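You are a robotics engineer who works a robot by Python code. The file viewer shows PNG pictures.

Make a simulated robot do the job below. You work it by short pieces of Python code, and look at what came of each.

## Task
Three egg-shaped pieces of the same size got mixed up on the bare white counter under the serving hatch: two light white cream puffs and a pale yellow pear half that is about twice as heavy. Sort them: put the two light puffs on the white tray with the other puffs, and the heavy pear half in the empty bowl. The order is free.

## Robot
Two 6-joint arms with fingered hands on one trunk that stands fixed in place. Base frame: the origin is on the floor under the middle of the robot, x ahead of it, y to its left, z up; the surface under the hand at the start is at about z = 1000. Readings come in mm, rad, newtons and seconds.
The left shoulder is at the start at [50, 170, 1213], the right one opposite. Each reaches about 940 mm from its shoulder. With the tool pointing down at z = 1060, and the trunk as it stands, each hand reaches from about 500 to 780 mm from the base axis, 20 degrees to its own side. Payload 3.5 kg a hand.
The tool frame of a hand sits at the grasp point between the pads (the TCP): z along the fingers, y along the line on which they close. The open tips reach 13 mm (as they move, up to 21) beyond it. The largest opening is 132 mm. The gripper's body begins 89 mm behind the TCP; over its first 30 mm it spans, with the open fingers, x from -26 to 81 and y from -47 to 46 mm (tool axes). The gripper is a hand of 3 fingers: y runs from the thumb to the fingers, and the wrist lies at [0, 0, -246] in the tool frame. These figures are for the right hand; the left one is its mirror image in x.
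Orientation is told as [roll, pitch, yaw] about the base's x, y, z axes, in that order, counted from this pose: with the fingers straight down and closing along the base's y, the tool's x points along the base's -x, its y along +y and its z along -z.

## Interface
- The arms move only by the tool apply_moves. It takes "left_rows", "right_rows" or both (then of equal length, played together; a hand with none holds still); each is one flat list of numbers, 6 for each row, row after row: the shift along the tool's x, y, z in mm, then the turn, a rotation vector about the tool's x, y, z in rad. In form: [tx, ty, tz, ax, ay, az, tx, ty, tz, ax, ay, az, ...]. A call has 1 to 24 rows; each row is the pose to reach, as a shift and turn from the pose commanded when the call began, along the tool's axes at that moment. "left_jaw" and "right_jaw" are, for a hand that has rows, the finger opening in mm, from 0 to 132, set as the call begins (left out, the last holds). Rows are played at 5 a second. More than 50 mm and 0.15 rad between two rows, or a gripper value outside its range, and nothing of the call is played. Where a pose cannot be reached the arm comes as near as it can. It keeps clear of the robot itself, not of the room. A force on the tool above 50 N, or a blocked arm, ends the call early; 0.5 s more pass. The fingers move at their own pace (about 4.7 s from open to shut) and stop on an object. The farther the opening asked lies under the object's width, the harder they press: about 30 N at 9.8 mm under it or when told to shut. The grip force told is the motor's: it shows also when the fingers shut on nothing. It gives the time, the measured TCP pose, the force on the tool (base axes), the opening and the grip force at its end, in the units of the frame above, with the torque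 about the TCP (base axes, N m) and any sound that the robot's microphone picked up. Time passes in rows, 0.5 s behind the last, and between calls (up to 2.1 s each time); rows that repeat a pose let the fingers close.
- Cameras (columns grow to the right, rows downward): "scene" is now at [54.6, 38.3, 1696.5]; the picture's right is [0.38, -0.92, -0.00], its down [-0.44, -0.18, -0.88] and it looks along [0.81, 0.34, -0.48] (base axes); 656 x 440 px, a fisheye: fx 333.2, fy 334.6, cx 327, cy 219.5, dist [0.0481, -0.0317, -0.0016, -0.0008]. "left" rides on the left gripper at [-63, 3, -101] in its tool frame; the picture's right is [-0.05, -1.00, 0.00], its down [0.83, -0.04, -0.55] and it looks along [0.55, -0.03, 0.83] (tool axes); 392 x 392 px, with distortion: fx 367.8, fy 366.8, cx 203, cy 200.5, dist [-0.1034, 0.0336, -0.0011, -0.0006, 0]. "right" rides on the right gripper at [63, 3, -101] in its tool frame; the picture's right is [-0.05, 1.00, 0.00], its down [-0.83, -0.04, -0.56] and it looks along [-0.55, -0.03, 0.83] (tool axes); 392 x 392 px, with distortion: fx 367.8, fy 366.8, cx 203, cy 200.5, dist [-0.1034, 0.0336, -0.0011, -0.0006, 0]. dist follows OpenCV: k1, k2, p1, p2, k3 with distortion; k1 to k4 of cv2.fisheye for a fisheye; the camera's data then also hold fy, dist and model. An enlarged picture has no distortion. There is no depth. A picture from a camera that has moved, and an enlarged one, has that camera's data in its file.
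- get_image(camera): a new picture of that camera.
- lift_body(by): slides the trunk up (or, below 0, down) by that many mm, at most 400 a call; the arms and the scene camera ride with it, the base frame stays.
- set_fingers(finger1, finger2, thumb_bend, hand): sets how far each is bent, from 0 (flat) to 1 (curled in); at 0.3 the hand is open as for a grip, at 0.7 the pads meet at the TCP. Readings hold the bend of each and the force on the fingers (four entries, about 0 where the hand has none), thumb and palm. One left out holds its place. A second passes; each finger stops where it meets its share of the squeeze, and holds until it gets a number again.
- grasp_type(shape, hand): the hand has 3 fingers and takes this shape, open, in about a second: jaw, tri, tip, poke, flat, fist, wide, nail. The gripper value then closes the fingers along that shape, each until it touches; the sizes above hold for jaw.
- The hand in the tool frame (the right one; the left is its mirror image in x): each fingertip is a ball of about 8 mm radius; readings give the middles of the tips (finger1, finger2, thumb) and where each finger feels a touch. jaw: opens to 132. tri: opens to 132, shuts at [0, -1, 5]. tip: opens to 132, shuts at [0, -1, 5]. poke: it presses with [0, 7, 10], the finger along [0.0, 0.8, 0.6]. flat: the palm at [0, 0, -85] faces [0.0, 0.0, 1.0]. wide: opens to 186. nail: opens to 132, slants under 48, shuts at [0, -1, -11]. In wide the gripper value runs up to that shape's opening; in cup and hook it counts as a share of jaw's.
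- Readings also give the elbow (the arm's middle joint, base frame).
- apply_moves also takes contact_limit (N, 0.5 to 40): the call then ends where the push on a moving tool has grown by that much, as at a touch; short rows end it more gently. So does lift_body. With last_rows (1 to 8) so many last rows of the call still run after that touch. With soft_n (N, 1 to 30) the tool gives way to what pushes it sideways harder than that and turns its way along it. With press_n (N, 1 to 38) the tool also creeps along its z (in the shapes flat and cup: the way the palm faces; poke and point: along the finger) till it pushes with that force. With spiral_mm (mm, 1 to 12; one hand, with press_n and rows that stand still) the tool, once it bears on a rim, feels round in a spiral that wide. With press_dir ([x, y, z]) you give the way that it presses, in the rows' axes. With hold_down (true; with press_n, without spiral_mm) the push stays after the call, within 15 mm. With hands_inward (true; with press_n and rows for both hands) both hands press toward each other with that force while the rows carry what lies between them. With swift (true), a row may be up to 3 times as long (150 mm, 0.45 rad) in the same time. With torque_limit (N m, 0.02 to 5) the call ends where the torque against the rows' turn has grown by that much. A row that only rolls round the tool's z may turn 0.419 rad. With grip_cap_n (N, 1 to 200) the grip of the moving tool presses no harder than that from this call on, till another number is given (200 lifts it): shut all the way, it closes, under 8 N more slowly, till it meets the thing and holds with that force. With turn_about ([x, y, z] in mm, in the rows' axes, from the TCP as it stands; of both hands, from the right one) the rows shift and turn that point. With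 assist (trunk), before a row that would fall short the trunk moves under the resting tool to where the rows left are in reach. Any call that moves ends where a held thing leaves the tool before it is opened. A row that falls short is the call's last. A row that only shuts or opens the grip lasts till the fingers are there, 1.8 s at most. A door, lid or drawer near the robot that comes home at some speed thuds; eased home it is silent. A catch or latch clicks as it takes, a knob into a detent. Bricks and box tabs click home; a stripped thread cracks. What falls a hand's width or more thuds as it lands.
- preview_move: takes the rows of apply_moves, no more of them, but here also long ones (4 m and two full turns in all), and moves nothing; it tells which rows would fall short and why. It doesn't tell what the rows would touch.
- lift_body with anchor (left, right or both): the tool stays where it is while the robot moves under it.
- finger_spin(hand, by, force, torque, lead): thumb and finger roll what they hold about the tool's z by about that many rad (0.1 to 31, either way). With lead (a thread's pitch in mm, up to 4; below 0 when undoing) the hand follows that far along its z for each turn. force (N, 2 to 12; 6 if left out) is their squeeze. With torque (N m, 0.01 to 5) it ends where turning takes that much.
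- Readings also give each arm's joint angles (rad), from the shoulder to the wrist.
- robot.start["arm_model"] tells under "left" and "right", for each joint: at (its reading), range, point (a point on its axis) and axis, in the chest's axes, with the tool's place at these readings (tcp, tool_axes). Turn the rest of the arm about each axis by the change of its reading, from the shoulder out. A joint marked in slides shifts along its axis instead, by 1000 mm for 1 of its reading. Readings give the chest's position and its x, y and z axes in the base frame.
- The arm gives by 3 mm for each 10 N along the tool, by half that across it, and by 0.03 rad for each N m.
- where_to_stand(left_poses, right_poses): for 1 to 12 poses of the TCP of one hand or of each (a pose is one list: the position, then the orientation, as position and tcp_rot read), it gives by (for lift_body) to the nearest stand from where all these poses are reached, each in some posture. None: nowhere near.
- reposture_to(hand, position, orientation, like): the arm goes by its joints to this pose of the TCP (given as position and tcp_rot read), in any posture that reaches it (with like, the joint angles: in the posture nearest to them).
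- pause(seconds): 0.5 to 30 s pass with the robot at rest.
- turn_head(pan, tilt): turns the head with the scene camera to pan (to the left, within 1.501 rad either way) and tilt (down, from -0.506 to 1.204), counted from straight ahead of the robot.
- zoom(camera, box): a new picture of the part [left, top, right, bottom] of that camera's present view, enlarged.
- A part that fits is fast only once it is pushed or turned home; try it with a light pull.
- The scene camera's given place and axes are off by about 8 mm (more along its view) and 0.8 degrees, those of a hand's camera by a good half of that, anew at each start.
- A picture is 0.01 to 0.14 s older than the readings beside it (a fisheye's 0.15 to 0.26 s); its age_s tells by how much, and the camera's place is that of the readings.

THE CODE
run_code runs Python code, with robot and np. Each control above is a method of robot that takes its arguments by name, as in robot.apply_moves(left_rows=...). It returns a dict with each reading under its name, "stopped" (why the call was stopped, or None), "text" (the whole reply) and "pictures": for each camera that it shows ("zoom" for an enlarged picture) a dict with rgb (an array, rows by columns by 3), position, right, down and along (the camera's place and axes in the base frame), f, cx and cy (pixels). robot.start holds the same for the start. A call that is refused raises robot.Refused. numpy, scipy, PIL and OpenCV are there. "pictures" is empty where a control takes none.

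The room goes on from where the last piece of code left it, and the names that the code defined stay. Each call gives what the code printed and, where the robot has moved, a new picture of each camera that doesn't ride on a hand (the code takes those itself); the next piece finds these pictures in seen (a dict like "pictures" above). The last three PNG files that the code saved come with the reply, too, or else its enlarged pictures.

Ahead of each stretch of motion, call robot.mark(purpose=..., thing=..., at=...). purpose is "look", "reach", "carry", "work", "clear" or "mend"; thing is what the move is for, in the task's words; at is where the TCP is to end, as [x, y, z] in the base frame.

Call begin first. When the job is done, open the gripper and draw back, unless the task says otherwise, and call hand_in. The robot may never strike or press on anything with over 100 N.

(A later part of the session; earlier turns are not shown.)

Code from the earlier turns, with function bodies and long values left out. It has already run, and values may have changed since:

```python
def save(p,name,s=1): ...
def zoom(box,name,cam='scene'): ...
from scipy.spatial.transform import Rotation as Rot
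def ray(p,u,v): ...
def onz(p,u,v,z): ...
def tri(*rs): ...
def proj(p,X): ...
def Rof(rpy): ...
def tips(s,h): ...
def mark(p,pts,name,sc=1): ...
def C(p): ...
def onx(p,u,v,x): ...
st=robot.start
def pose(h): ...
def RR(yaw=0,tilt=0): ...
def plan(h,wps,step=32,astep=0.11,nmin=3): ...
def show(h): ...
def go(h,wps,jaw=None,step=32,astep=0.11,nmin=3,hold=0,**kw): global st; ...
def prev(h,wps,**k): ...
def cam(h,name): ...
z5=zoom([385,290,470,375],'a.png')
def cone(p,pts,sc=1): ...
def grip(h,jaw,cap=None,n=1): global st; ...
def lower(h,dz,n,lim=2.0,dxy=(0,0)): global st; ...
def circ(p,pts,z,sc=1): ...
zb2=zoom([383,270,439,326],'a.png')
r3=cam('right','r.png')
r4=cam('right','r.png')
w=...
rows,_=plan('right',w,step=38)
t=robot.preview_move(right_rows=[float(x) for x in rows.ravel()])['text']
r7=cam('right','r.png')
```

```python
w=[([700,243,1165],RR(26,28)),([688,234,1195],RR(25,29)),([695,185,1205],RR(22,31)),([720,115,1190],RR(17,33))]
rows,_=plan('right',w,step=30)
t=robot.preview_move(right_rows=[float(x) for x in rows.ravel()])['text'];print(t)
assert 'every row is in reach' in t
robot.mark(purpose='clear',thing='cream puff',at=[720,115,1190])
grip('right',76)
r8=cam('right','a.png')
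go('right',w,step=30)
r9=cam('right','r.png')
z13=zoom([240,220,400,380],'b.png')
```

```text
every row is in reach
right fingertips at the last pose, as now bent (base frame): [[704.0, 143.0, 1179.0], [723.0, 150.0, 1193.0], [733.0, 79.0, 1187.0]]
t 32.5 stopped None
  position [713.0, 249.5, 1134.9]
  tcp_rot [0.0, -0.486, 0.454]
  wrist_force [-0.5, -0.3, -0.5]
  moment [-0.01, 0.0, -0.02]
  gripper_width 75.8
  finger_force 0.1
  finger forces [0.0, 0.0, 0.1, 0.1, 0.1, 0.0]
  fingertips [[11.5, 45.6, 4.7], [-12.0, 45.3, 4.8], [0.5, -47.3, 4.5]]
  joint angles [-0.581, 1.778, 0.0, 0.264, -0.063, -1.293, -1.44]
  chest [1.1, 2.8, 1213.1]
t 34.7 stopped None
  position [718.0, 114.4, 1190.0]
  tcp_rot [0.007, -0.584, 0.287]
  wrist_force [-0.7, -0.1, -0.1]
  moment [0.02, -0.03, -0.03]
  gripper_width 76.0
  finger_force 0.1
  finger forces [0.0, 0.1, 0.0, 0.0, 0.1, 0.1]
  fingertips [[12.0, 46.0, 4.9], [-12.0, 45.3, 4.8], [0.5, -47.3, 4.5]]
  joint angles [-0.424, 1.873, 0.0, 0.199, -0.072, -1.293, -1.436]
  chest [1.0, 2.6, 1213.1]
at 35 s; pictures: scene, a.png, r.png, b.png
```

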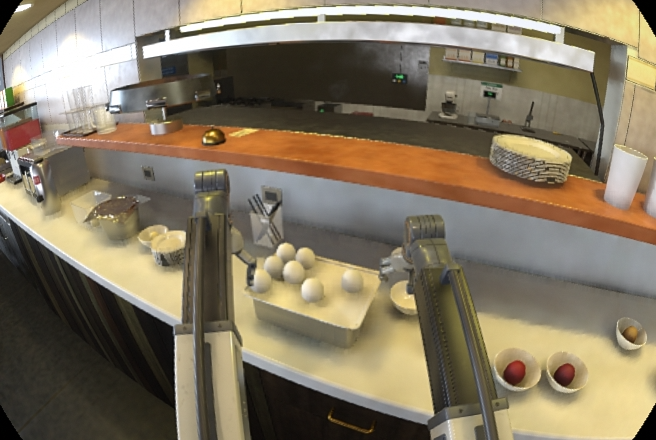

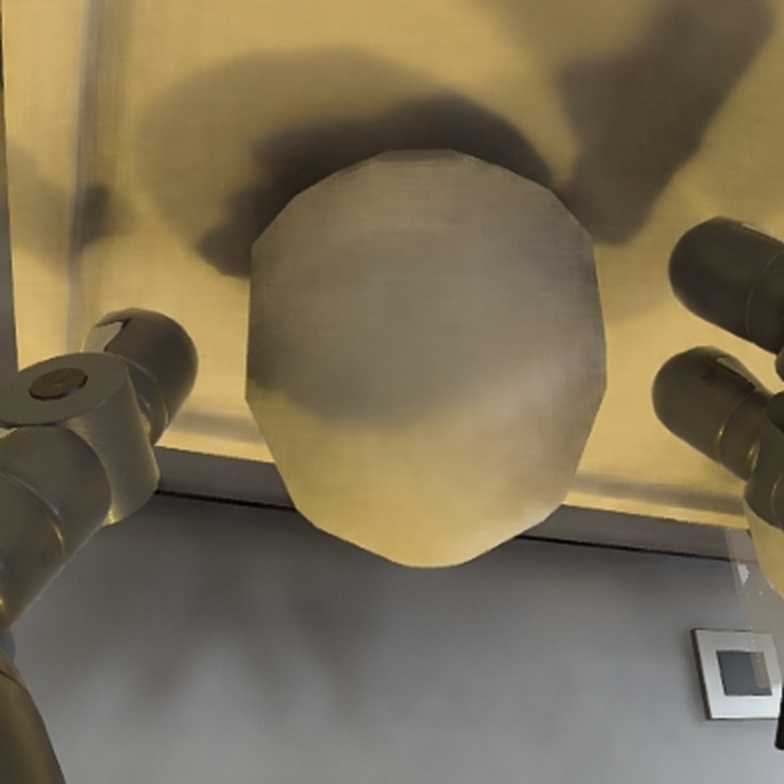

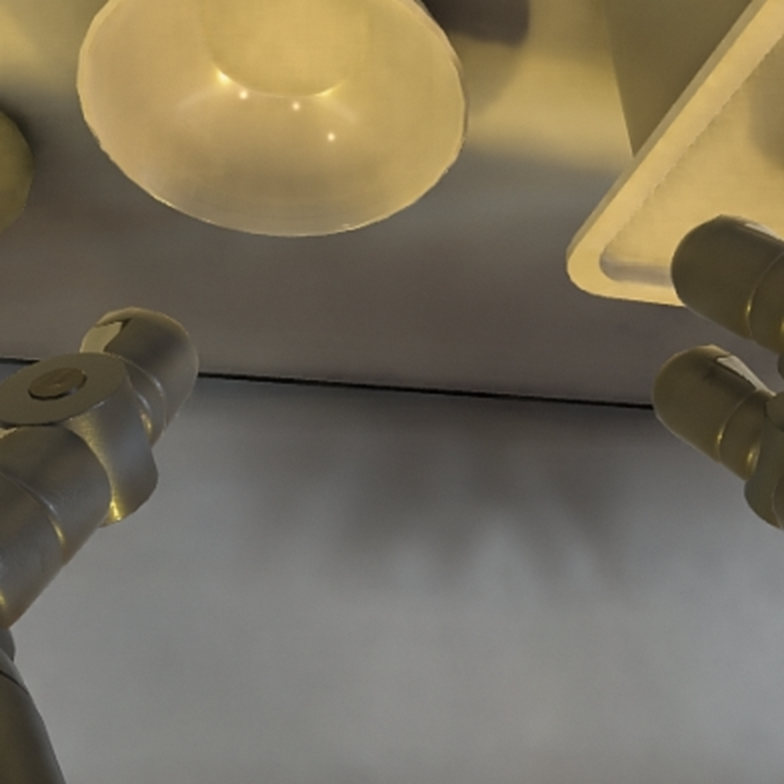

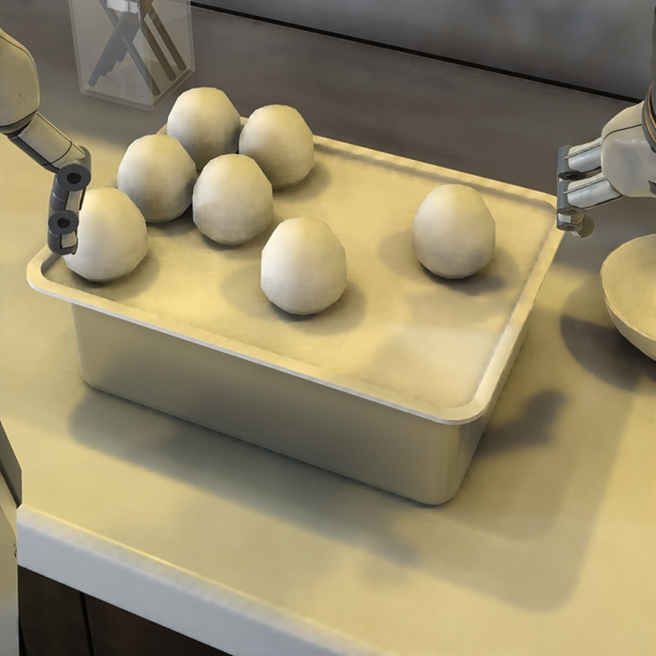

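```python
rimS=[(155,268),(170,228),(225,193),(290,184),(360,194),(430,225),(485,278),(502,320),(495,358),(465,393),(400,414),(320,414),(250,391),(190,343),(162,300)]
rimH=[(100,5),(78,70),(90,130),(140,188),(215,226),(300,237),(380,220),(440,180),(467,120),(455,55),(422,3)]
for z in (1040,1045,1050,1055,1060): print(z,circ(C(zb2),rimS,z),circ(r9,rimH,z,2))
for z in (1003,1008,1013): print(z,'floor',circ(C(zb2),[(232,365),(250,338),(295,324),(345,335),(380,362),(392,395)],z),circ(r9,[(200,20),(222,75),(280,97),(330,90),(362,55)],z,2))
# knuckle in tool frame
tc=dict(r7); tc.update(position=np.array([63.,3,-101]),right=np.array([-.0523,.9986,0]),down=np.array([-.83,-.0436,-.556]),along=np.array([-.555,-.029,.831]))
for x in (8,9,10): print('thumb knuckle shut',onx(tc,113/2,379/2,x),onx(tc,48/2,395/2,x),'open',onx(tc,57/2,383/2,x),'f1',onx(tc,783/2,262/2,x+12))
print('tips',onx(tc,198/2,354/2,0),onx(tc,641/2,272/2,12),onx(tc,640/2,395/2,-12))
# overlay bowl profile
th=np.linspace(0,2*np.pi,40)
pts=np.concatenate([np.c_[822+r_*np.cos(th),92+r_*np.sin(th),np.full(40,z)] for r_,z in [(65.5,1052),(57,1028),(34,1000)]])
mark(C(zb2),pts,'a.png')
```

```text
1040 (array([835.9,  92.4]), np.float64(66.7), np.float64(0.82)) (array([825.5,  95.7]), np.float64(71.0), np.float64(0.75))
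1045 (array([829.9,  91.9]), np.float64(66.2), np.float64(0.81)) (array([820.2,  95.5]), np.float64(69.2), np.float64(0.73))
1050 (array([824. ,  91.5]), np.float64(65.7), np.float64(0.8)) (array([815. ,  95.2]), np.float64(67.4), np.float64(0.72))
1055 (array([818. ,  91.1]), np.float64(65.2), np.float64(0.8)) (array([809.7,  94.9]), np.float64(65.7), np.float64(0.7))
1060 (array([812.1,  90.7]), np.float64(64.7), np.float64(0.79)) (array([804.5,  94.6]), np.float64(63.9), np.float64(0.68))
1003 floor (array([827.7,  92.1]), np.float64(31.0), np.float64(0.29)) (array([818.1,  95.1]), np.float64(31.4), np.float64(0.47))
1008 floor (array([822.1,  91.7]), np.float64(30.7), np.float64(0.28)) (array([813.8,  94.9]), np.float64(30.8), np.float64(0.46))
1013 floor (array([816.5,  91.3]), np.float64(30.5), np.float64(0.28)) (array([809.5,  94.7]), np.float64(30.1), np.float64(0.45))
thumb knuckle shut [  8.  -43.7  -9.3] [  8.  -52.4 -13. ] open [  8.  -52.3  -9.7] f1 [20.  54.8 -5. ]
thumb knuckle shut [  9.  -42.8 -11. ] [  9.  -51.4 -14.6] open [  9.  -51.3 -11.4] f1 [21.  53.6 -7.3]
thumb knuckle shut [ 10.  -42.  -12.7] [ 10.  -50.4 -16.2] open [ 10.  -50.3 -13. ] f1 [22.  52.4 -9.5]
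tips [  0.  -37.2  11.2] [12.  39.3 10.8] [-12.   41.8   9.9]
at 35 s; pictures: a.png
```

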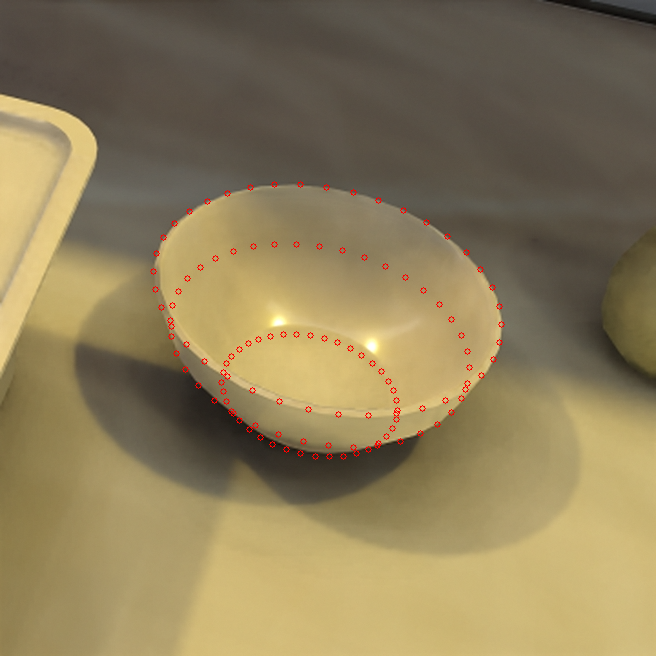

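```python
for nm,(u,v) in dict(k1=(244,230),k2=(274,169),k2out=(302,169),k1out=(268,230)).items(): print('open86',nm,onx(C(z5),u,v,657.2-9.5)-[657.2,103.4,1095.6])
print('tip',onx(C(z5),235,256,657.2)-[657.2,103.4,1095.6])
def handpts(wd):
    pts=[]
    t=wd/2+8; k1=t+8-(wd-52)*0.12; k2=55+(wd-52)*0.22
    a=np.linspace(0,2*np.pi,16,endpoint=False)
    for x0,sg in ((12,1),(-12,1),(0,-1)):
        ex=2 if sg<0 else 0
        for xx in (x0-9,x0,x0+9):
            for (y,z,rr) in ((k1+ex,-14,9),(k2+ex,-42,10.5)):
                pts+= [[xx,sg*y+rr*np.cos(b),z+rr*np.sin(b)] for b in a]
        for b in a:
            for c in (-.8,0,.8,1.5): pts.append([x0+8*np.cos(b)*np.cos(c),sg*(t+ex)+8*np.sin(b)*np.cos(c),5+8*np.sin(c)])
    return np.array(pts)
prof=np.array([[0,1005],[32,1005],[54,1028],[60,1040],[64,1051]]);prof=np.concatenate([np.linspace(prof[i],prof[i+1],30) for i in range(4)])
def clr(p,R,wd,c=(820,92)):
    X=np.array(p)+handpts(wd)@R.T
    q=np.c_[np.linalg.norm(X[:,:2]-c,axis=1),X[:,2]]
    return round(np.min(np.linalg.norm(q[:,None]-prof[None],axis=2))-2,1)
for yaw in (9,18,23,28): print('grasp',yaw,[clr(np.array([888,-39,1034])-d*RR(yaw,42)[:,2]+[0,0,d*.3],RR(yaw,42),80) for d in (0,15,30,60)])
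for tl in (32,36,42):
  for f in (0,5,9,13):
    p=[818+f*.94,91+f*.34,1041]
    print('place',tl,f,clr(p,RR(20,tl),52),clr(p,RR(20,tl),63))
w=[([770,30,1160],RR(20,37)),([825,-45,1120],RR(23,41)),([856,-53,1088],RR(23,42))]
prev('right',w+[([888,-39,1034],RR(23,42))],step=32)
```

```text
open86 k1 [ -9.5 -56.1  21.4]
open86 k2 [ -9.5 -62.1  53.8]
open86 k2out [ -9.5 -71.3  57.2]
open86 k1out [ -9.5 -64.1  24.7]
tip [  0.  -54.5  -1.8]
grasp 9 [np.float64(2.4), np.float64(10.7), np.float64(15.2), np.float64(34.1)]
grasp 18 [np.float64(9.9), np.float64(17.7), np.float64(22.1), np.float64(39.5)]
grasp 23 [np.float64(14.0), np.float64(21.0), np.float64(26.4), np.float64(43.2)]
grasp 28 [np.float64(18.3), np.float64(23.5), np.float64(29.6), np.float64(47.4)]
place 32 0 0.8 -1.9
place 32 5 2.7 -0.8
place 32 9 4.0 0.4
place 32 13 4.3 1.4
place 36 0 0.1 -1.8
place 36 5 1.1 -1.4
place 36 9 1.8 -0.3
place 36 13 1.8 0.7
place 42 0 -1.7 -1.7
place 42 5 -1.4 -1.7
place 42 9 -0.7 -1.3
place 42 13 -1.6 -1.0
[[ 726.4   99.7 1185.7]
 [ 740.8   75.6 1177.8]
 [ 755.4   52.2 1169.1]
 [ 770.4   29.4 1159.8]
 [ 785.4    4.5 1150. ]
 [ 800.6  -20.7 1139.3]
 [ 816.9  -39.8 1126.8]
 [ 835.4  -48.9 1110.5]
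 [ 855.5  -53.  1088.7]
 [ 871.5  -50.4 1065.6]
 [ 882.6  -44.2 1045.8]
 [ 888.   -39.  1034. ]]
every row is in reach
right fingertips at the last pose, as now bent (base frame): [[867.0, 1.0, 1023.0], [883.0, 8.0, 1039.0], [911.0, -82.0, 1032.0]]
at 35 s; pictures: scene
```

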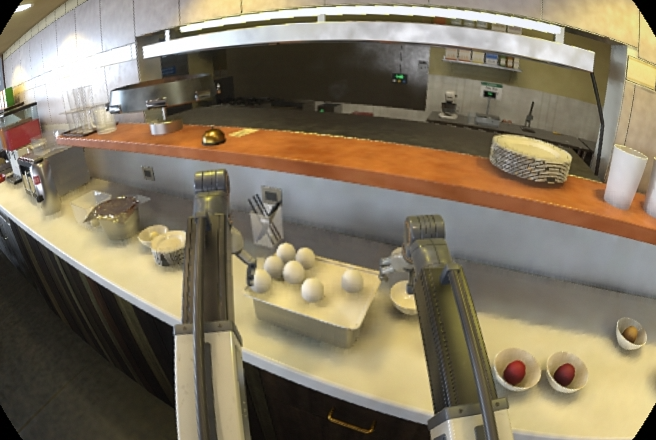

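```python
robot.mark(purpose='reach',thing='pear half',at=[888,-39,1034])
go('right',w,jaw=82,step=30)
r10=cam('right','r.png'); mark(r10,[[891,-38,1031]],'r.png',2)
```

```text
t 37.5 stopped None
  position [857.9, -53.8, 1089.5]
  tcp_rot [-0.006, -0.731, 0.408]
  wrist_force [0.5, -0.3, -0.1]
  moment [0.02, -0.02, -0.02]
  gripper_width 80.5
  finger_force 0.0
  finger forces [0.0, 0.0, 0.1, 0.1, 0.1, 0.0]
  fingertips [[12.3, 47.9, 5.6], [-11.9, 48.8, 5.7], [-0.4, -49.9, 3.6]]
  joint angles [-0.08, 1.663, 0.0, 0.241, 0.255, -0.972, -1.965]
  chest [0.9, -0.3, 1212.2]
at 38 s; pictures: scene, r.png
```

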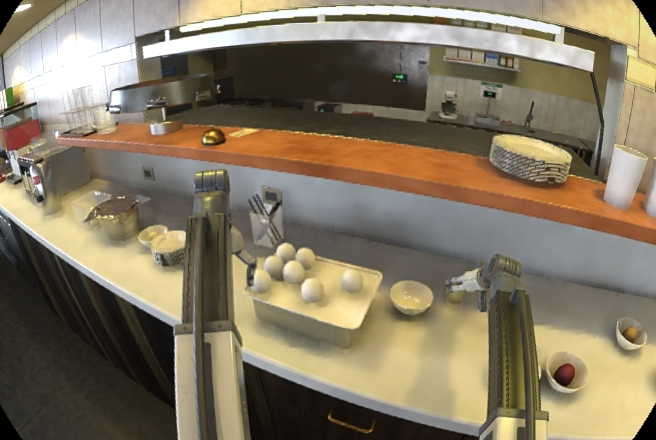

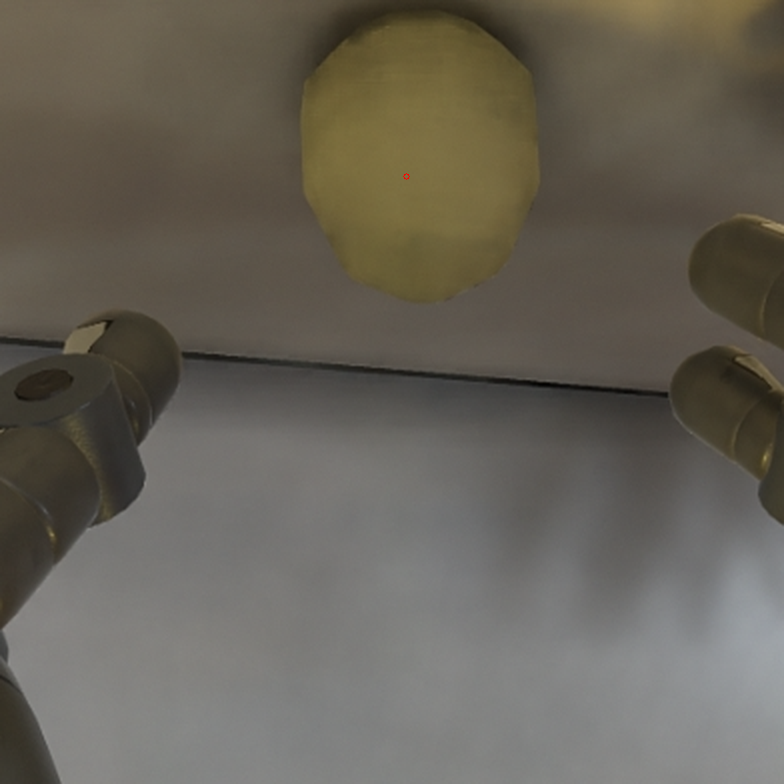

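```python
def bysize(p,ul,ur,vt,vb,vm,W=59.):
    def n(u,v):
        o,d=ray(p,(u+.5)/2-.5,(v+.5)/2-.5); return d
    a,b=n(ul,vm),n(ur,vm); uc=(ul+ur)/2
    wn=np.linalg.norm(a/(a@p['along'])-b/(b@p['along']))
    c=n(uc,vt)+n(uc,vb); c/=c@p['along']
    return p['position']+c*W/wn*np.sqrt(1+wn**2/4)
eB=bysize(r3,284,528,85,362,245); eB2=bysize(r4,258,616,148,566,390); eP=bysize(r10,302,540,10,303,175)
print(eB,eB2,eP)
tg=eP+(np.array([828.6,-241.3,1031.9])-eB); print(tg)
```

```text
[ 829.5 -240.9 1028.5] [ 832.9 -239.1 1026.4] [ 900.2  -30.  1020.3]
[ 899.4  -30.5 1023.7]
at 38 s; pictures: none, as the robot has not moved
```

```python
o=r10['position']; print(o+(eP-o)*(1028.5-o[2])/(eP[2]-o[2]))
go('right',[([873,-43.5,1060],RR(23,42)),([886.5,-36.5,1032.5],RR(23,42))],step=24)
r11=cam('right','r.png')
z14=zoom([385,250,485,350],'b.png')
```

```text
[ 888.4  -35.1 1028.5]
t 38.8 stopped None
  position [885.5, -35.1, 1030.7]
  tcp_rot [-0.006, -0.731, 0.408]
  wrist_force [0.6, 0.7, 0.4]
  moment [-0.02, 0.0, 0.01]
  gripper_width 80.5
  finger_force 0.1
  finger forces [0.0, 0.0, 0.1, 0.0, 0.1, 0.0]
  fingertips [[12.3, 47.9, 5.6], [-11.9, 48.8, 5.7], [-0.4, -49.9, 3.6]]
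  joint angles [-0.101, 1.576, 0.0, 0.267, 0.257, -0.883, -1.967]
  chest [0.9, -0.3, 1212.2]
at 39 s; pictures: scene, r.png, b.png
```

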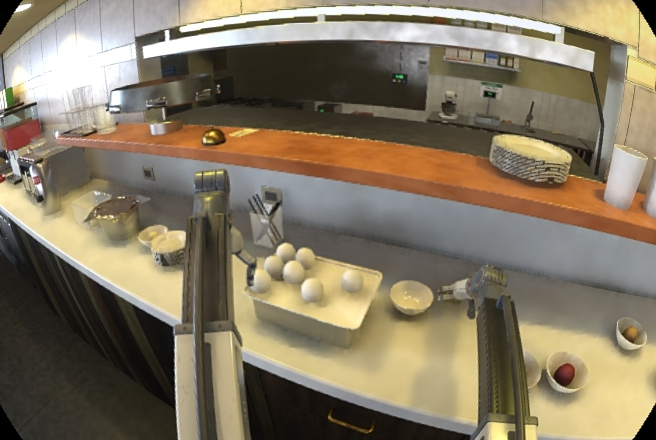

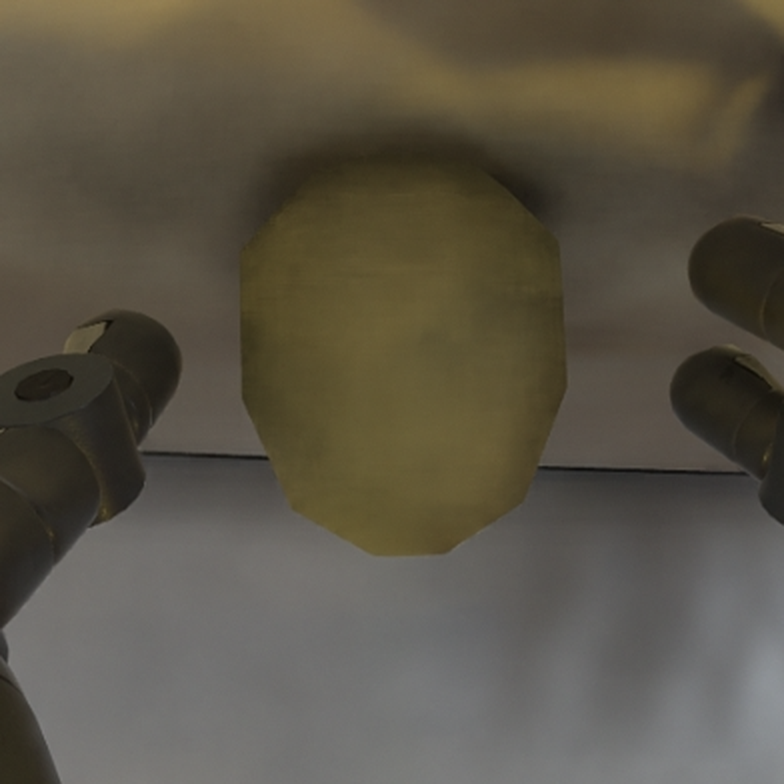

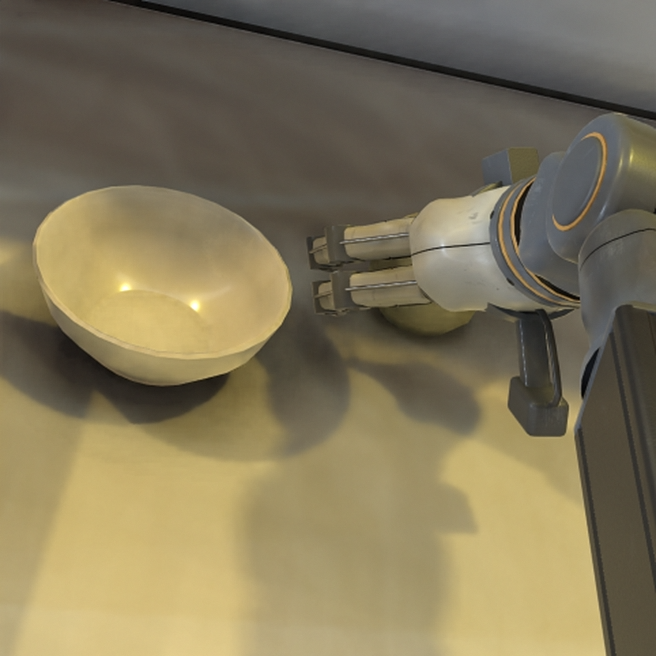

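```python
p,R=pose('right')
fw=np.array([np.cos(.408),np.sin(.408),0]); d=(5.5*fw+[0,0,1])@R+[0,-3.5,0]
row=[float(x) for x in d]+[0.,0.,0.]
st=robot.apply_moves(right_rows=row*6,right_jaw=0,grip_cap_n=7); show('right'); print(st.get('right_touch'),st.get('right_mean force'))
r12=cam('right','r.png')
```

```text
t 40.5 stopped None
  position [894.4, -37.2, 1033.6]
  tcp_rot [-0.006, -0.731, 0.408]
  wrist_force [0.2, -0.1, -0.2]
  moment [-0.03, 0.02, -0.03]
  gripper_width 58.5
  finger_force 0.0
  finger forces [0.2, 0.0, 0.0, 0.0, 0.1, 0.0]
  fingertips [[12.3, 28.0, 6.5], [-12.3, 28.1, 5.1], [-0.3, -47.6, 4.1]]
  joint angles [-0.098, 1.578, 0.0, 0.274, 0.258, -0.885, -1.97]
  chest [0.9, -0.3, 1212.2]
None [0.02, -0.33, -0.05]
at 41 s; pictures: scene, r.png
```

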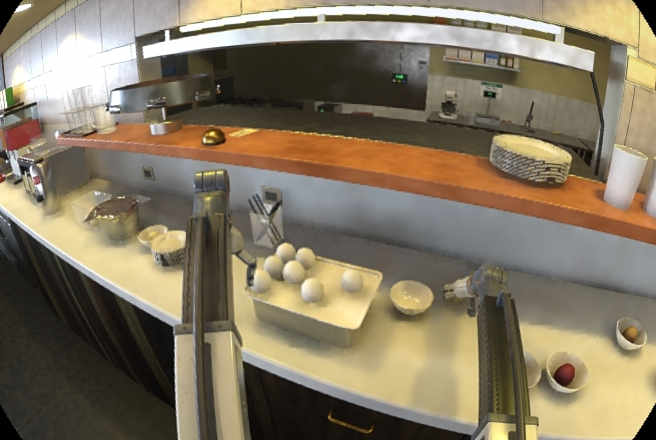

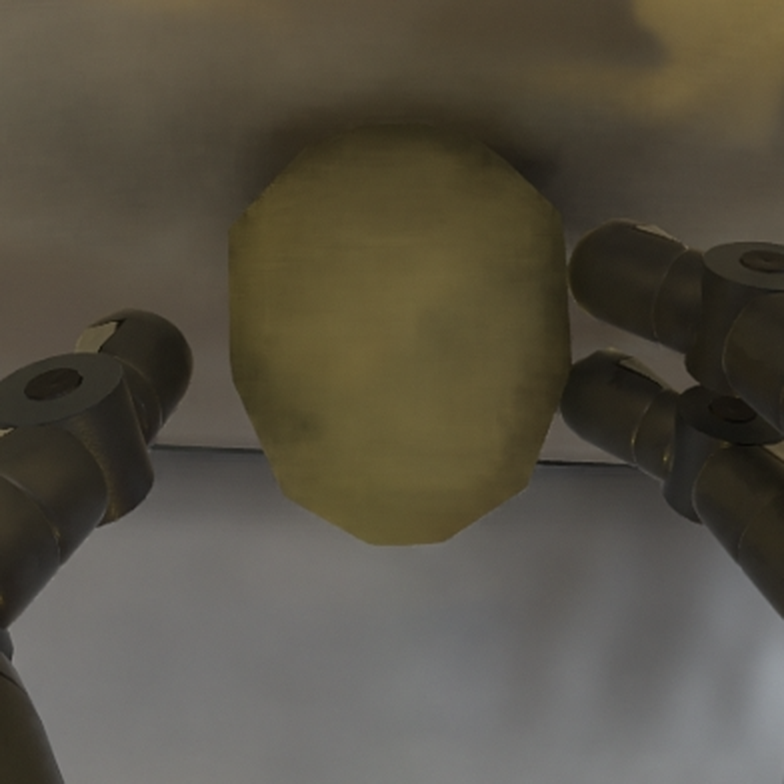

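```python
print(st['right_bend'])
grip('right',0,7); print(st['right_bend'],st.get('right_touch'),st.get('right_mean force'))
r13=cam('right','r.png')
```

```text
[0.58, 0.58, 0.47]
t 41.6 stopped None
  position [894.5, -37.5, 1033.6]
  tcp_rot [-0.006, -0.731, 0.408]
  wrist_force [-0.4, -0.5, -0.4]
  moment [0.0, 0.03, 0.01]
  gripper_width 47.9
  finger_force 6.8
  finger forces [3.3, 2.4, 0.0, 0.1, 6.2, 0.0]
  fingertips [[11.8, 20.2, 6.3], [-12.0, 19.1, 4.9], [0.3, -47.0, 4.1]]
  joint angles [-0.098, 1.578, 0.0, 0.274, 0.258, -0.885, -1.97]
  chest [1.0, -0.3, 1212.2]
[0.63, 0.63, 0.48] [[9.7, 13.9, 6.4], [-9.4, 12.8, 5.7], [-0.1, -40.3, 5.4]] [-0.13, 0.14, 0.0]
at 42 s; pictures: scene, r.png
```

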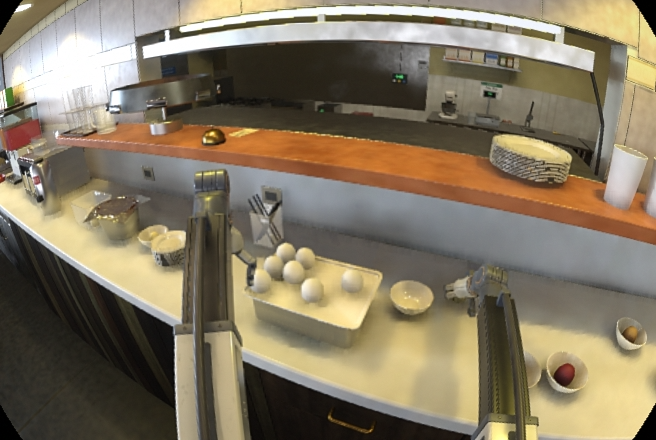

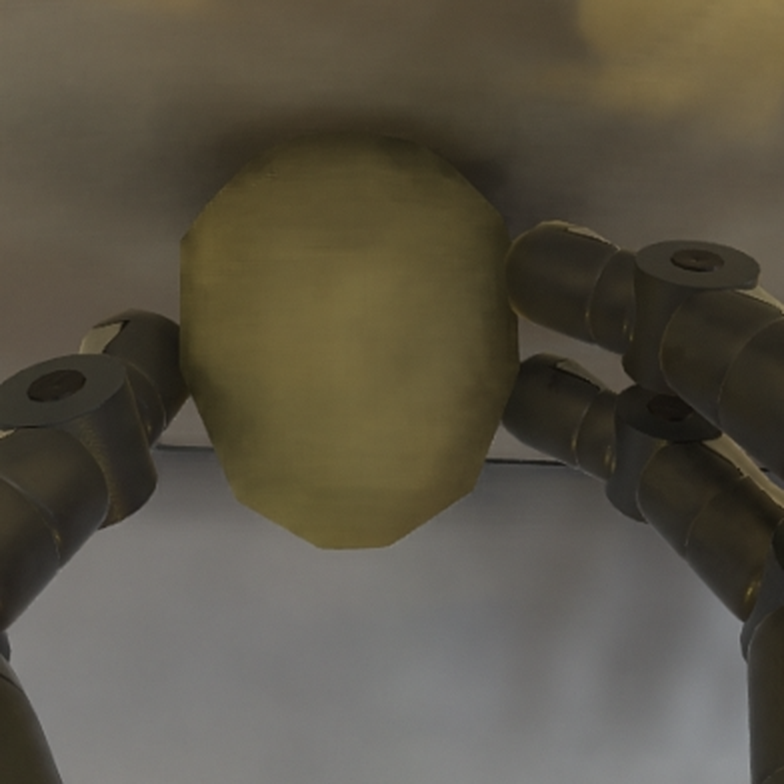

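```python
print('k1 f',onx(tc,(697-14)/2,(260+14)/2,21.5),'k1 t',onx(tc,(57-8)/2,(385+14)/2,9.5))
def handpts(op):
    pts=[];a=np.linspace(0,2*np.pi,16,endpoint=False)
    for x0,sg,t,k1,k2 in ((12,1,20,39,52),(-12,1,20,39,52),(0,-1,47,52,60)):
        t+=op;k1+=op*.8;k2+=op*.45
        for xx in (x0-9,x0,x0+9):
            for (y,z,rr) in ((k1,-12 if sg>0 else -17,9),(k2,-44 if sg>0 else -50,10.5)):
                pts+= [[xx,sg*y+rr*np.cos(b),z+rr*np.sin(b)] for b in a]
        for b in a:
            for c in (-.8,0,.8,1.5): pts.append([x0+8*np.cos(b)*np.cos(c),sg*t+8*np.sin(b)*np.cos(c),5+8*np.sin(c)])
    return np.array(pts)
fw=np.array([.94,.342,0]);yd=np.array([-.342,.94,0])
for tl in (33,36):
  for f in (5,9,13):
    print(tl,f,[(s_,float(clr(np.array([818,91,1040])+f*fw+s_*yd,RR(20,tl),0)),float(clr(np.array([818,91,1040])+f*fw+s_*yd,RR(20,tl),5))) for s_ in (2,5,8,11)])
tgt=np.array([818,91,1040])+9*fw+6*yd; print(tgt)
w=[([888,-36,1070],RR(23,42)),([862,15,1110],RR(22,39)),([832,80,1108],RR(20,35)),([tgt[0],tgt[1],1078],RR(20,33))]
prev('right',w,step=26)
```

```text
k1 f [ 21.5  38.  -11.1] k1 t [  9.5 -50.3 -16.5]
33 5 [(2, 0.4, -2.0), (5, 0.1, -1.9), (8, -1.7, -1.9), (11, -1.9, -1.9)]
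33 9 [(2, 0.8, -1.9), (5, 1.2, -1.9), (8, -1.4, -1.8), (11, -1.4, -1.9)]
33 13 [(2, -0.2, -1.8), (5, 2.1, -1.9), (8, -0.5, -1.6), (11, -1.7, -1.8)]
36 5 [(2, -0.0, -1.8), (5, -0.4, -1.4), (8, -1.8, -1.7), (11, -1.7, -1.9)]
36 9 [(2, 0.7, -1.9), (5, 0.7, -1.7), (8, -1.8, -1.8), (11, -1.4, -2.0)]
36 13 [(2, -0.2, -1.7), (5, 1.6, -1.9), (8, -1.0, -1.6), (11, -1.8, -1.9)]
[ 824.4   99.7 1040. ]
[[ 892.5  -37.2 1049.5]
 [ 887.6  -35.8 1071.4]
 [ 879.8  -24.1 1090.3]
 [ 870.    -2.5 1105.4]
 [ 860.    19.2 1110. ]
 [ 848.9   42.4 1109.7]
 [ 838.1   65.9 1108.9]
 [ 830.4   84.  1106.4]
 [ 826.1   94.8 1090.1]
 [ 824.4   99.7 1078. ]]
every row is in reach
right fingertips at the last pose, as now bent (base frame): [[810.0, 116.0, 1067.0], [829.0, 122.0, 1081.0], [841.0, 57.0, 1075.0]]
at 42 s; pictures: scene
```

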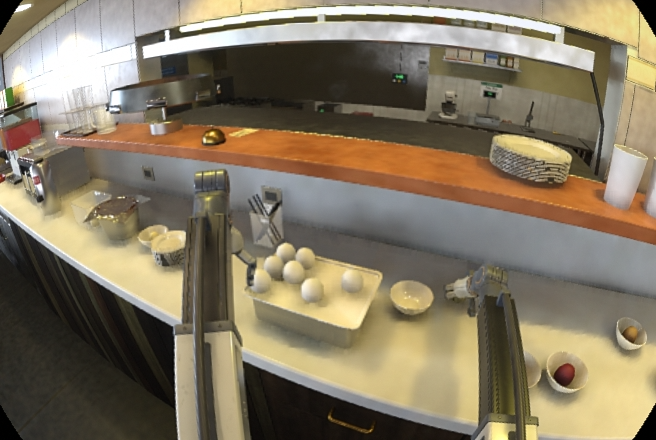

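```python
pin=np.array([0,-12.5,6.])
def Rr(yaw,tl,ro): return Rot.from_euler('z',yaw,degrees=True).as_matrix()@Rot.from_euler('x',ro,degrees=True).as_matrix()@RR(0,tl)
for tl in (31,33):
  for ro in (0,4,8,12):
    best=[]
    for f in range(2,16,2):
      for s_ in range(-10,3,1):
        if np.hypot(f,s_)>14: continue
        R=Rr(20,tl,ro); p=np.array([820,92,1038.5])+f*fw+s_*yd-R@pin
        c0=clr(p,R,0)
        if c0>0: best.append((float(clr(p,R,3.5)),float(c0),f,s_))
    print(tl,ro,sorted(best)[-2:])
```

```text
31 0 [(1.0, 3.4, 10, -8), (1.2, 3.7, 8, -9)]
31 4 [(1.4, 4.1, 10, -7), (1.5, 4.0, 12, -6)]
31 8 [(1.4, 4.1, 12, -5), (1.7, 4.1, 12, -4)]
31 12 [(1.8, 3.9, 10, -2), (2.0, 4.4, 12, -2)]
33 0 [(0.9, 3.3, 8, -9), (0.9, 3.8, 10, -9)]
33 4 [(1.1, 3.8, 10, -7), (1.1, 4.1, 12, -7)]
33 8 [(1.2, 3.9, 10, -5), (1.4, 4.1, 12, -5)]
33 12 [(1.4, 4.1, 10, -3), (1.6, 3.9, 12, -2)]
at 42 s; pictures: none, as the robot has not moved
```

```python
Rp=Rr(20,32,4); tgt=np.array([819,92,1038.5])+10*fw-7*yd-Rp@pin; print(tgt)
w=[([888,-36,1070],RR(23,42)),([862,15,1110],Rr(22,39,1)),([832,80,1108],Rr(20,35,3)),([tgt[0],tgt[1],1076],Rp)]
rows,_=plan('right',w,step=26)
t=robot.preview_move(right_rows=[float(x) for x in rows.ravel()])['text'];print(t)
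assert 'every row is in reach' in t
robot.mark(purpose='carry',thing='pear half',at=[float(x) for x in tgt])
go('right',w,step=26,hold=3); print(st.get('right_mean force'))
r14=cam('right','r.png')
z15=zoom([375,255,455,335],'b.png')
```

```text
[ 823.7   99.1 1044.4]
every row is in reach
right fingertips at the last pose, as now bent (base frame): [[809.0, 116.0, 1066.0], [828.0, 122.0, 1080.0], [840.0, 56.0, 1069.0]]
t 44.4 stopped None
  position [822.8, 101.4, 1076.4]
  tcp_rot [0.088, -0.556, 0.3]
  wrist_force [0.2, 1.5, -1.0]
  moment [0.01, 0.01, 0.0]
  gripper_width 47.7
  finger_force 6.4
  finger forces [3.2, 2.9, 0.0, 0.0, 6.6, 0.0]
  fingertips [[11.2, 18.7, 4.4], [-11.5, 18.4, 4.9], [0.3, -47.0, 4.1]]
  joint angles [-0.314, 1.676, 0.0, 0.271, 0.089, -1.117, -1.597]
  chest [1.0, 0.0, 1212.2]
[0.17, -0.12, -0.94]
at 44 s; pictures: scene, r.png, b.png
```

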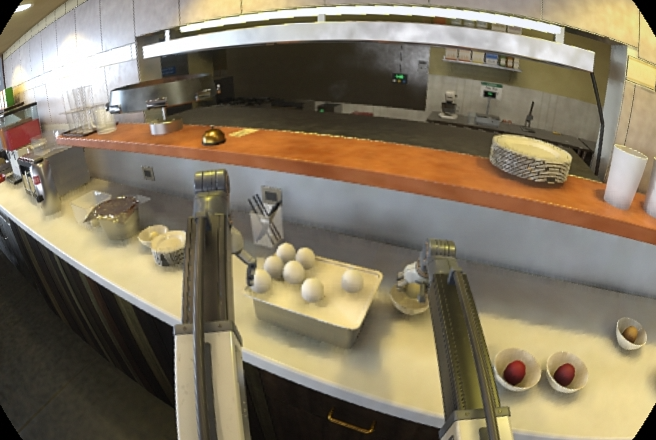

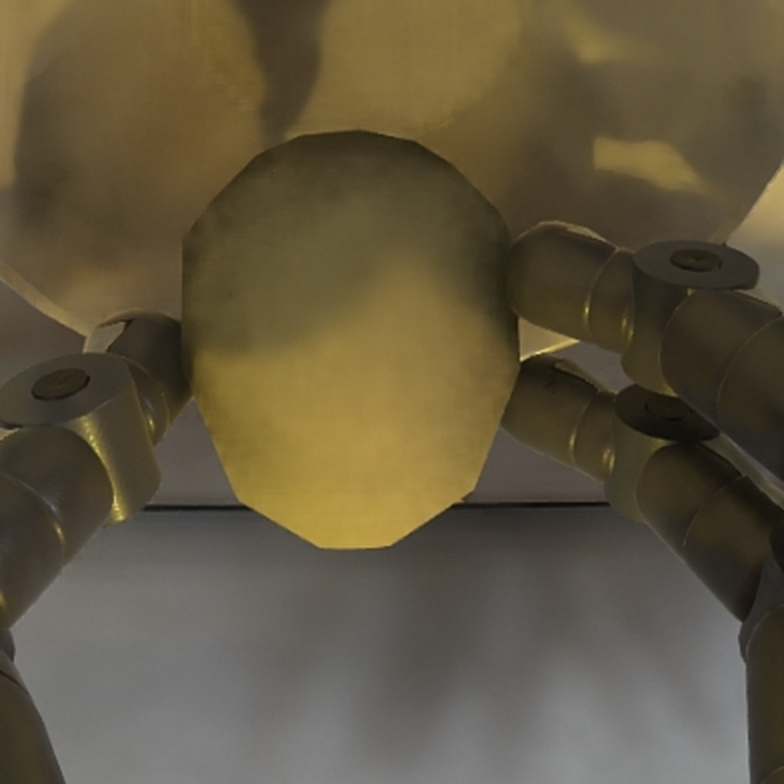

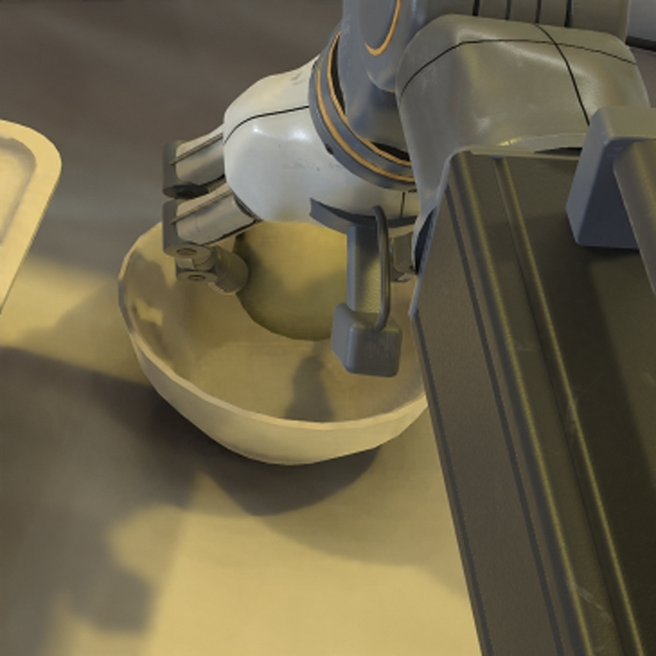

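```python
pts=[(0,277),(40,312),(85,338),(522,358),(580,341),(742,243),(783,185)]
for z in (1048,1052,1056):
    print(z,circ(r14,pts,z,2),circ(r14,[(u-12,v+14) for u,v in pts],z,2))
print(proj(r14,tips(st,'right'))*2, proj(C(z15),tips(st,'right')))
print(circ(C(z15),[(118,280),(135,243),(160,223),(130,330),(165,376),(230,414),(310,430),(380,423),(420,401)],1052))
```

```text
1048 (array([810.5,  98.1]), np.float64(70.8), np.float64(1.01)) (array([816.4,  97.5]), np.float64(72.4), np.float64(1.0))
1052 (array([806.1,  96.5]), np.float64(67.2), np.float64(0.96)) (array([811.7,  95.8]), np.float64(68.7), np.float64(0.95))
1056 (array([801.6,  94.9]), np.float64(63.6), np.float64(0.91)) (array([806.9,  94.2]), np.float64(65.1), np.float64(0.9))
[[516.5 307.1]
 [510.5 423.1]
 [122.9 385.3]] [[220.1 277.5]
 [218.6 221.7]
 [387.2 265.2]]
(array([819.5,  92.5]), np.float64(64.6), np.float64(0.72))
at 44 s; pictures: none, as the robot has not moved
```

```python
lower('right',39,12,1.8)
print(st.get('right_touch'))
r15=cam('right','r.png')
z16=zoom([375,255,455,335],'b.png')
```

```text
t 47.3 stopped stopped in row 12 (right hand): the force on the tool changed by as much as was asked; the commanded pose now lies on the row's line, as far along as the tool got
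  position [821.6, 100.4, 1043.8]
  tcp_rot [0.088, -0.556, 0.302]
  wrist_force [-0.2, -0.4, -0.2]
  moment [0.02, -0.01, -0.04]
  gripper_width 47.4
  finger_force 7.2
  finger forces [3.3, 3.0, 0.0, 0.1, 6.7, 0.1]
  fingertips [[11.2, 18.7, 4.4], [-11.5, 18.4, 4.9], [-0.3, -46.7, 4.0]]
  joint angles [-0.312, 1.63, 0.0, 0.267, 0.093, -1.072, -1.604]
  chest [0.9, -0.1, 1212.2]
[[9.5, 13.2, 7.3], [-9.0, 13.3, 6.2], [-1.8, -39.5, 4.6]]
at 47 s; pictures: scene, r.png, b.png
```

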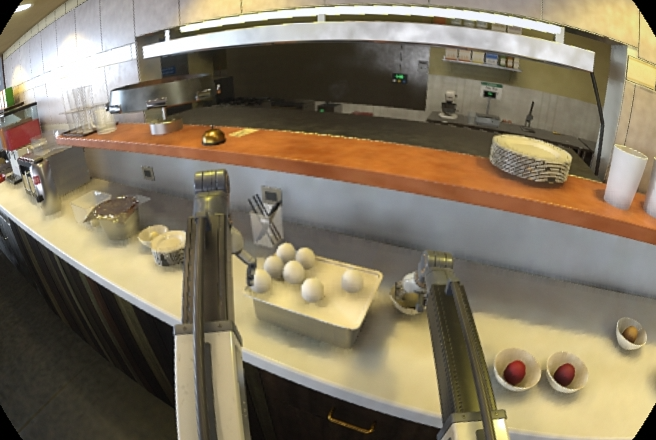

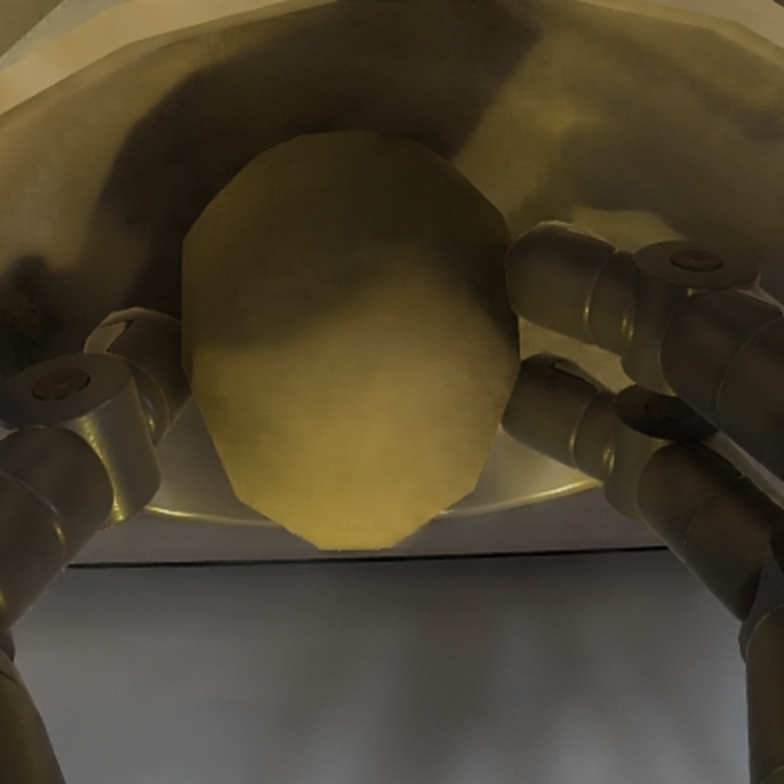

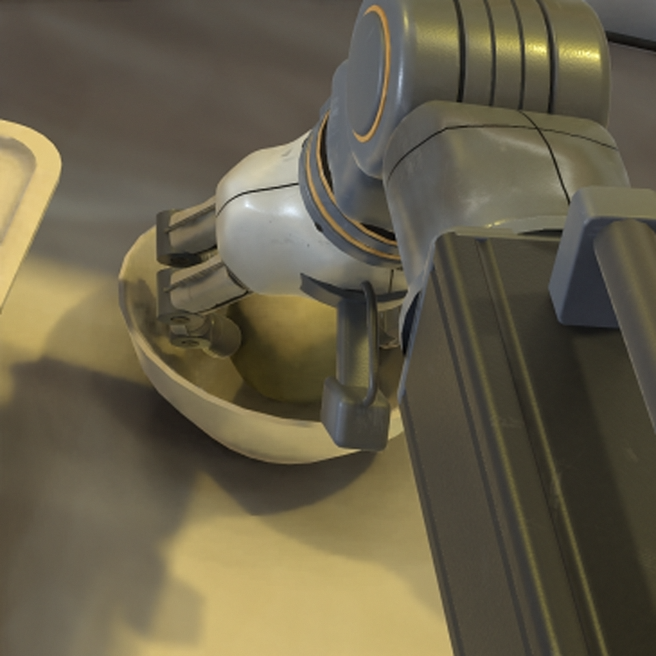

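```python
b=st['right_bend'];print(b)
robot.mark(purpose='clear',thing='pear half',at=[690,-20,1190])
st=robot.set_fingers(finger1=b[0]-.04,finger2=b[1]-.04,thumb_bend=b[2]-.035,hand='right'); show('right'); print(st['right_bend'],st.get('right_touch'))
r16=cam('right','r.png')
z17=zoom([375,255,455,335],'b.png')
```

```text
[0.63, 0.64, 0.48]
t 48.5 stopped None
  position [822.7, 99.1, 1044.7]
  tcp_rot [0.086, -0.556, 0.3]
  wrist_force [0.1, -1.6, 2.1]
  moment [-0.04, 0.0, -0.03]
  gripper_width 63.9
  finger_force 1.7
  finger forces [2.0, 0.0, 0.1, 0.0, 1.6, 0.0]
  fingertips [[12.2, 25.7, 5.8], [-11.7, 23.6, 4.6], [-0.2, -51.5, 4.0]]
  joint angles [-0.311, 1.63, 0.0, 0.267, 0.091, -1.073, -1.604]
  chest [0.8, -0.3, 1212.2]
[0.59, 0.61, 0.45] [[16.0, 49.8, -16.3], None, [5.1, -58.4, 13.5]]
at 49 s; pictures: scene, r.png, b.png
```

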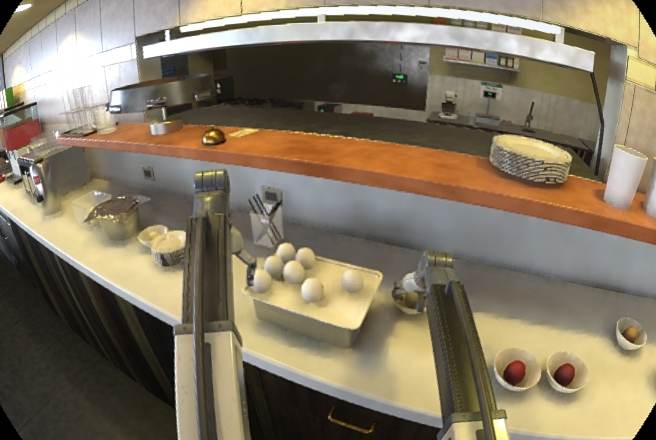

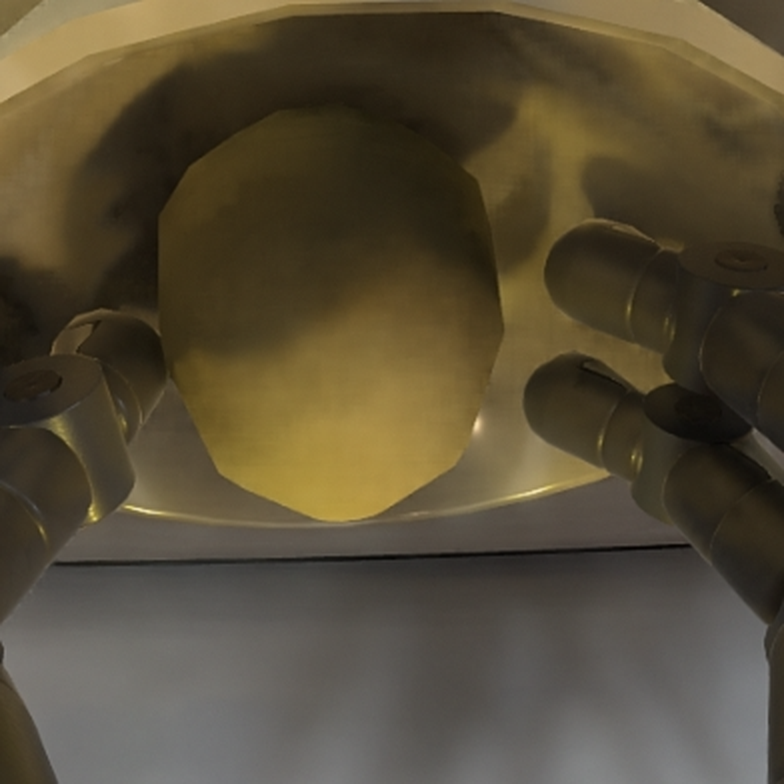

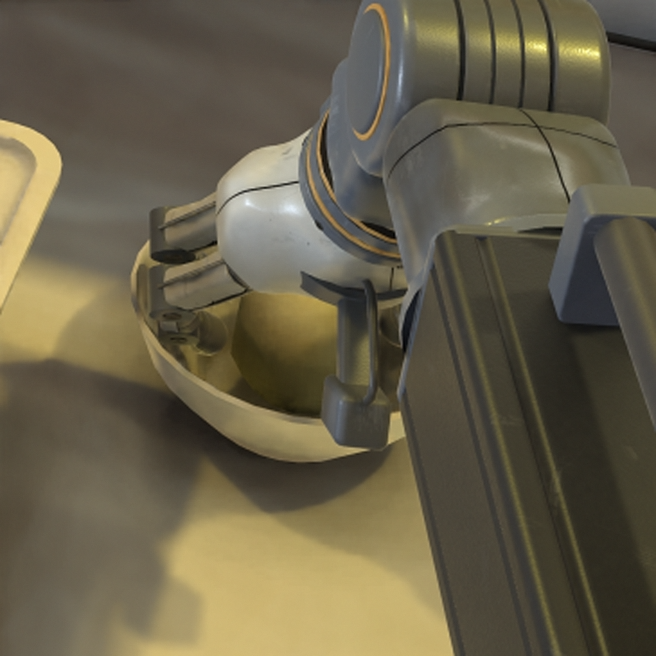

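```python
p,R=pose('right')
rows=np.array([np.r_[np.array(d)@R,0,0,0] for d in [(0,0,3),(0,-.5,8),(0,-1,16),(-2,-2,28),(-6,-4,42),(-12,-6,56)]])
st=robot.apply_moves(right_rows=[float(x) for x in rows.ravel()]); show('right')
r17=cam('right','r.png')
z18=zoom([375,255,455,335],'b.png')
```

```text
t 49.6 stopped stopped in row 4 (right hand): the held thing left the tool; the commanded pose is now the measured one
  position [820.3, 96.0, 1067.3]
  tcp_rot [0.087, -0.56, 0.3]
  wrist_force [0.2, 0.1, 0.2]
  moment [-0.03, 0.03, 0.01]
  gripper_width 64.3
  finger_force 0.0
  finger forces [0.0, 0.0, 0.0, 0.0, 0.1, 0.1]
  fingertips [[12.0, 26.0, 5.7], [-12.3, 24.9, 5.2], [0.3, -53.5, 3.9]]
  joint angles [-0.309, 1.663, 0.0, 0.267, 0.093, -1.107, -1.606]
  chest [0.8, -0.1, 1212.2]
at 50 s; pictures: scene, r.png, b.png
```

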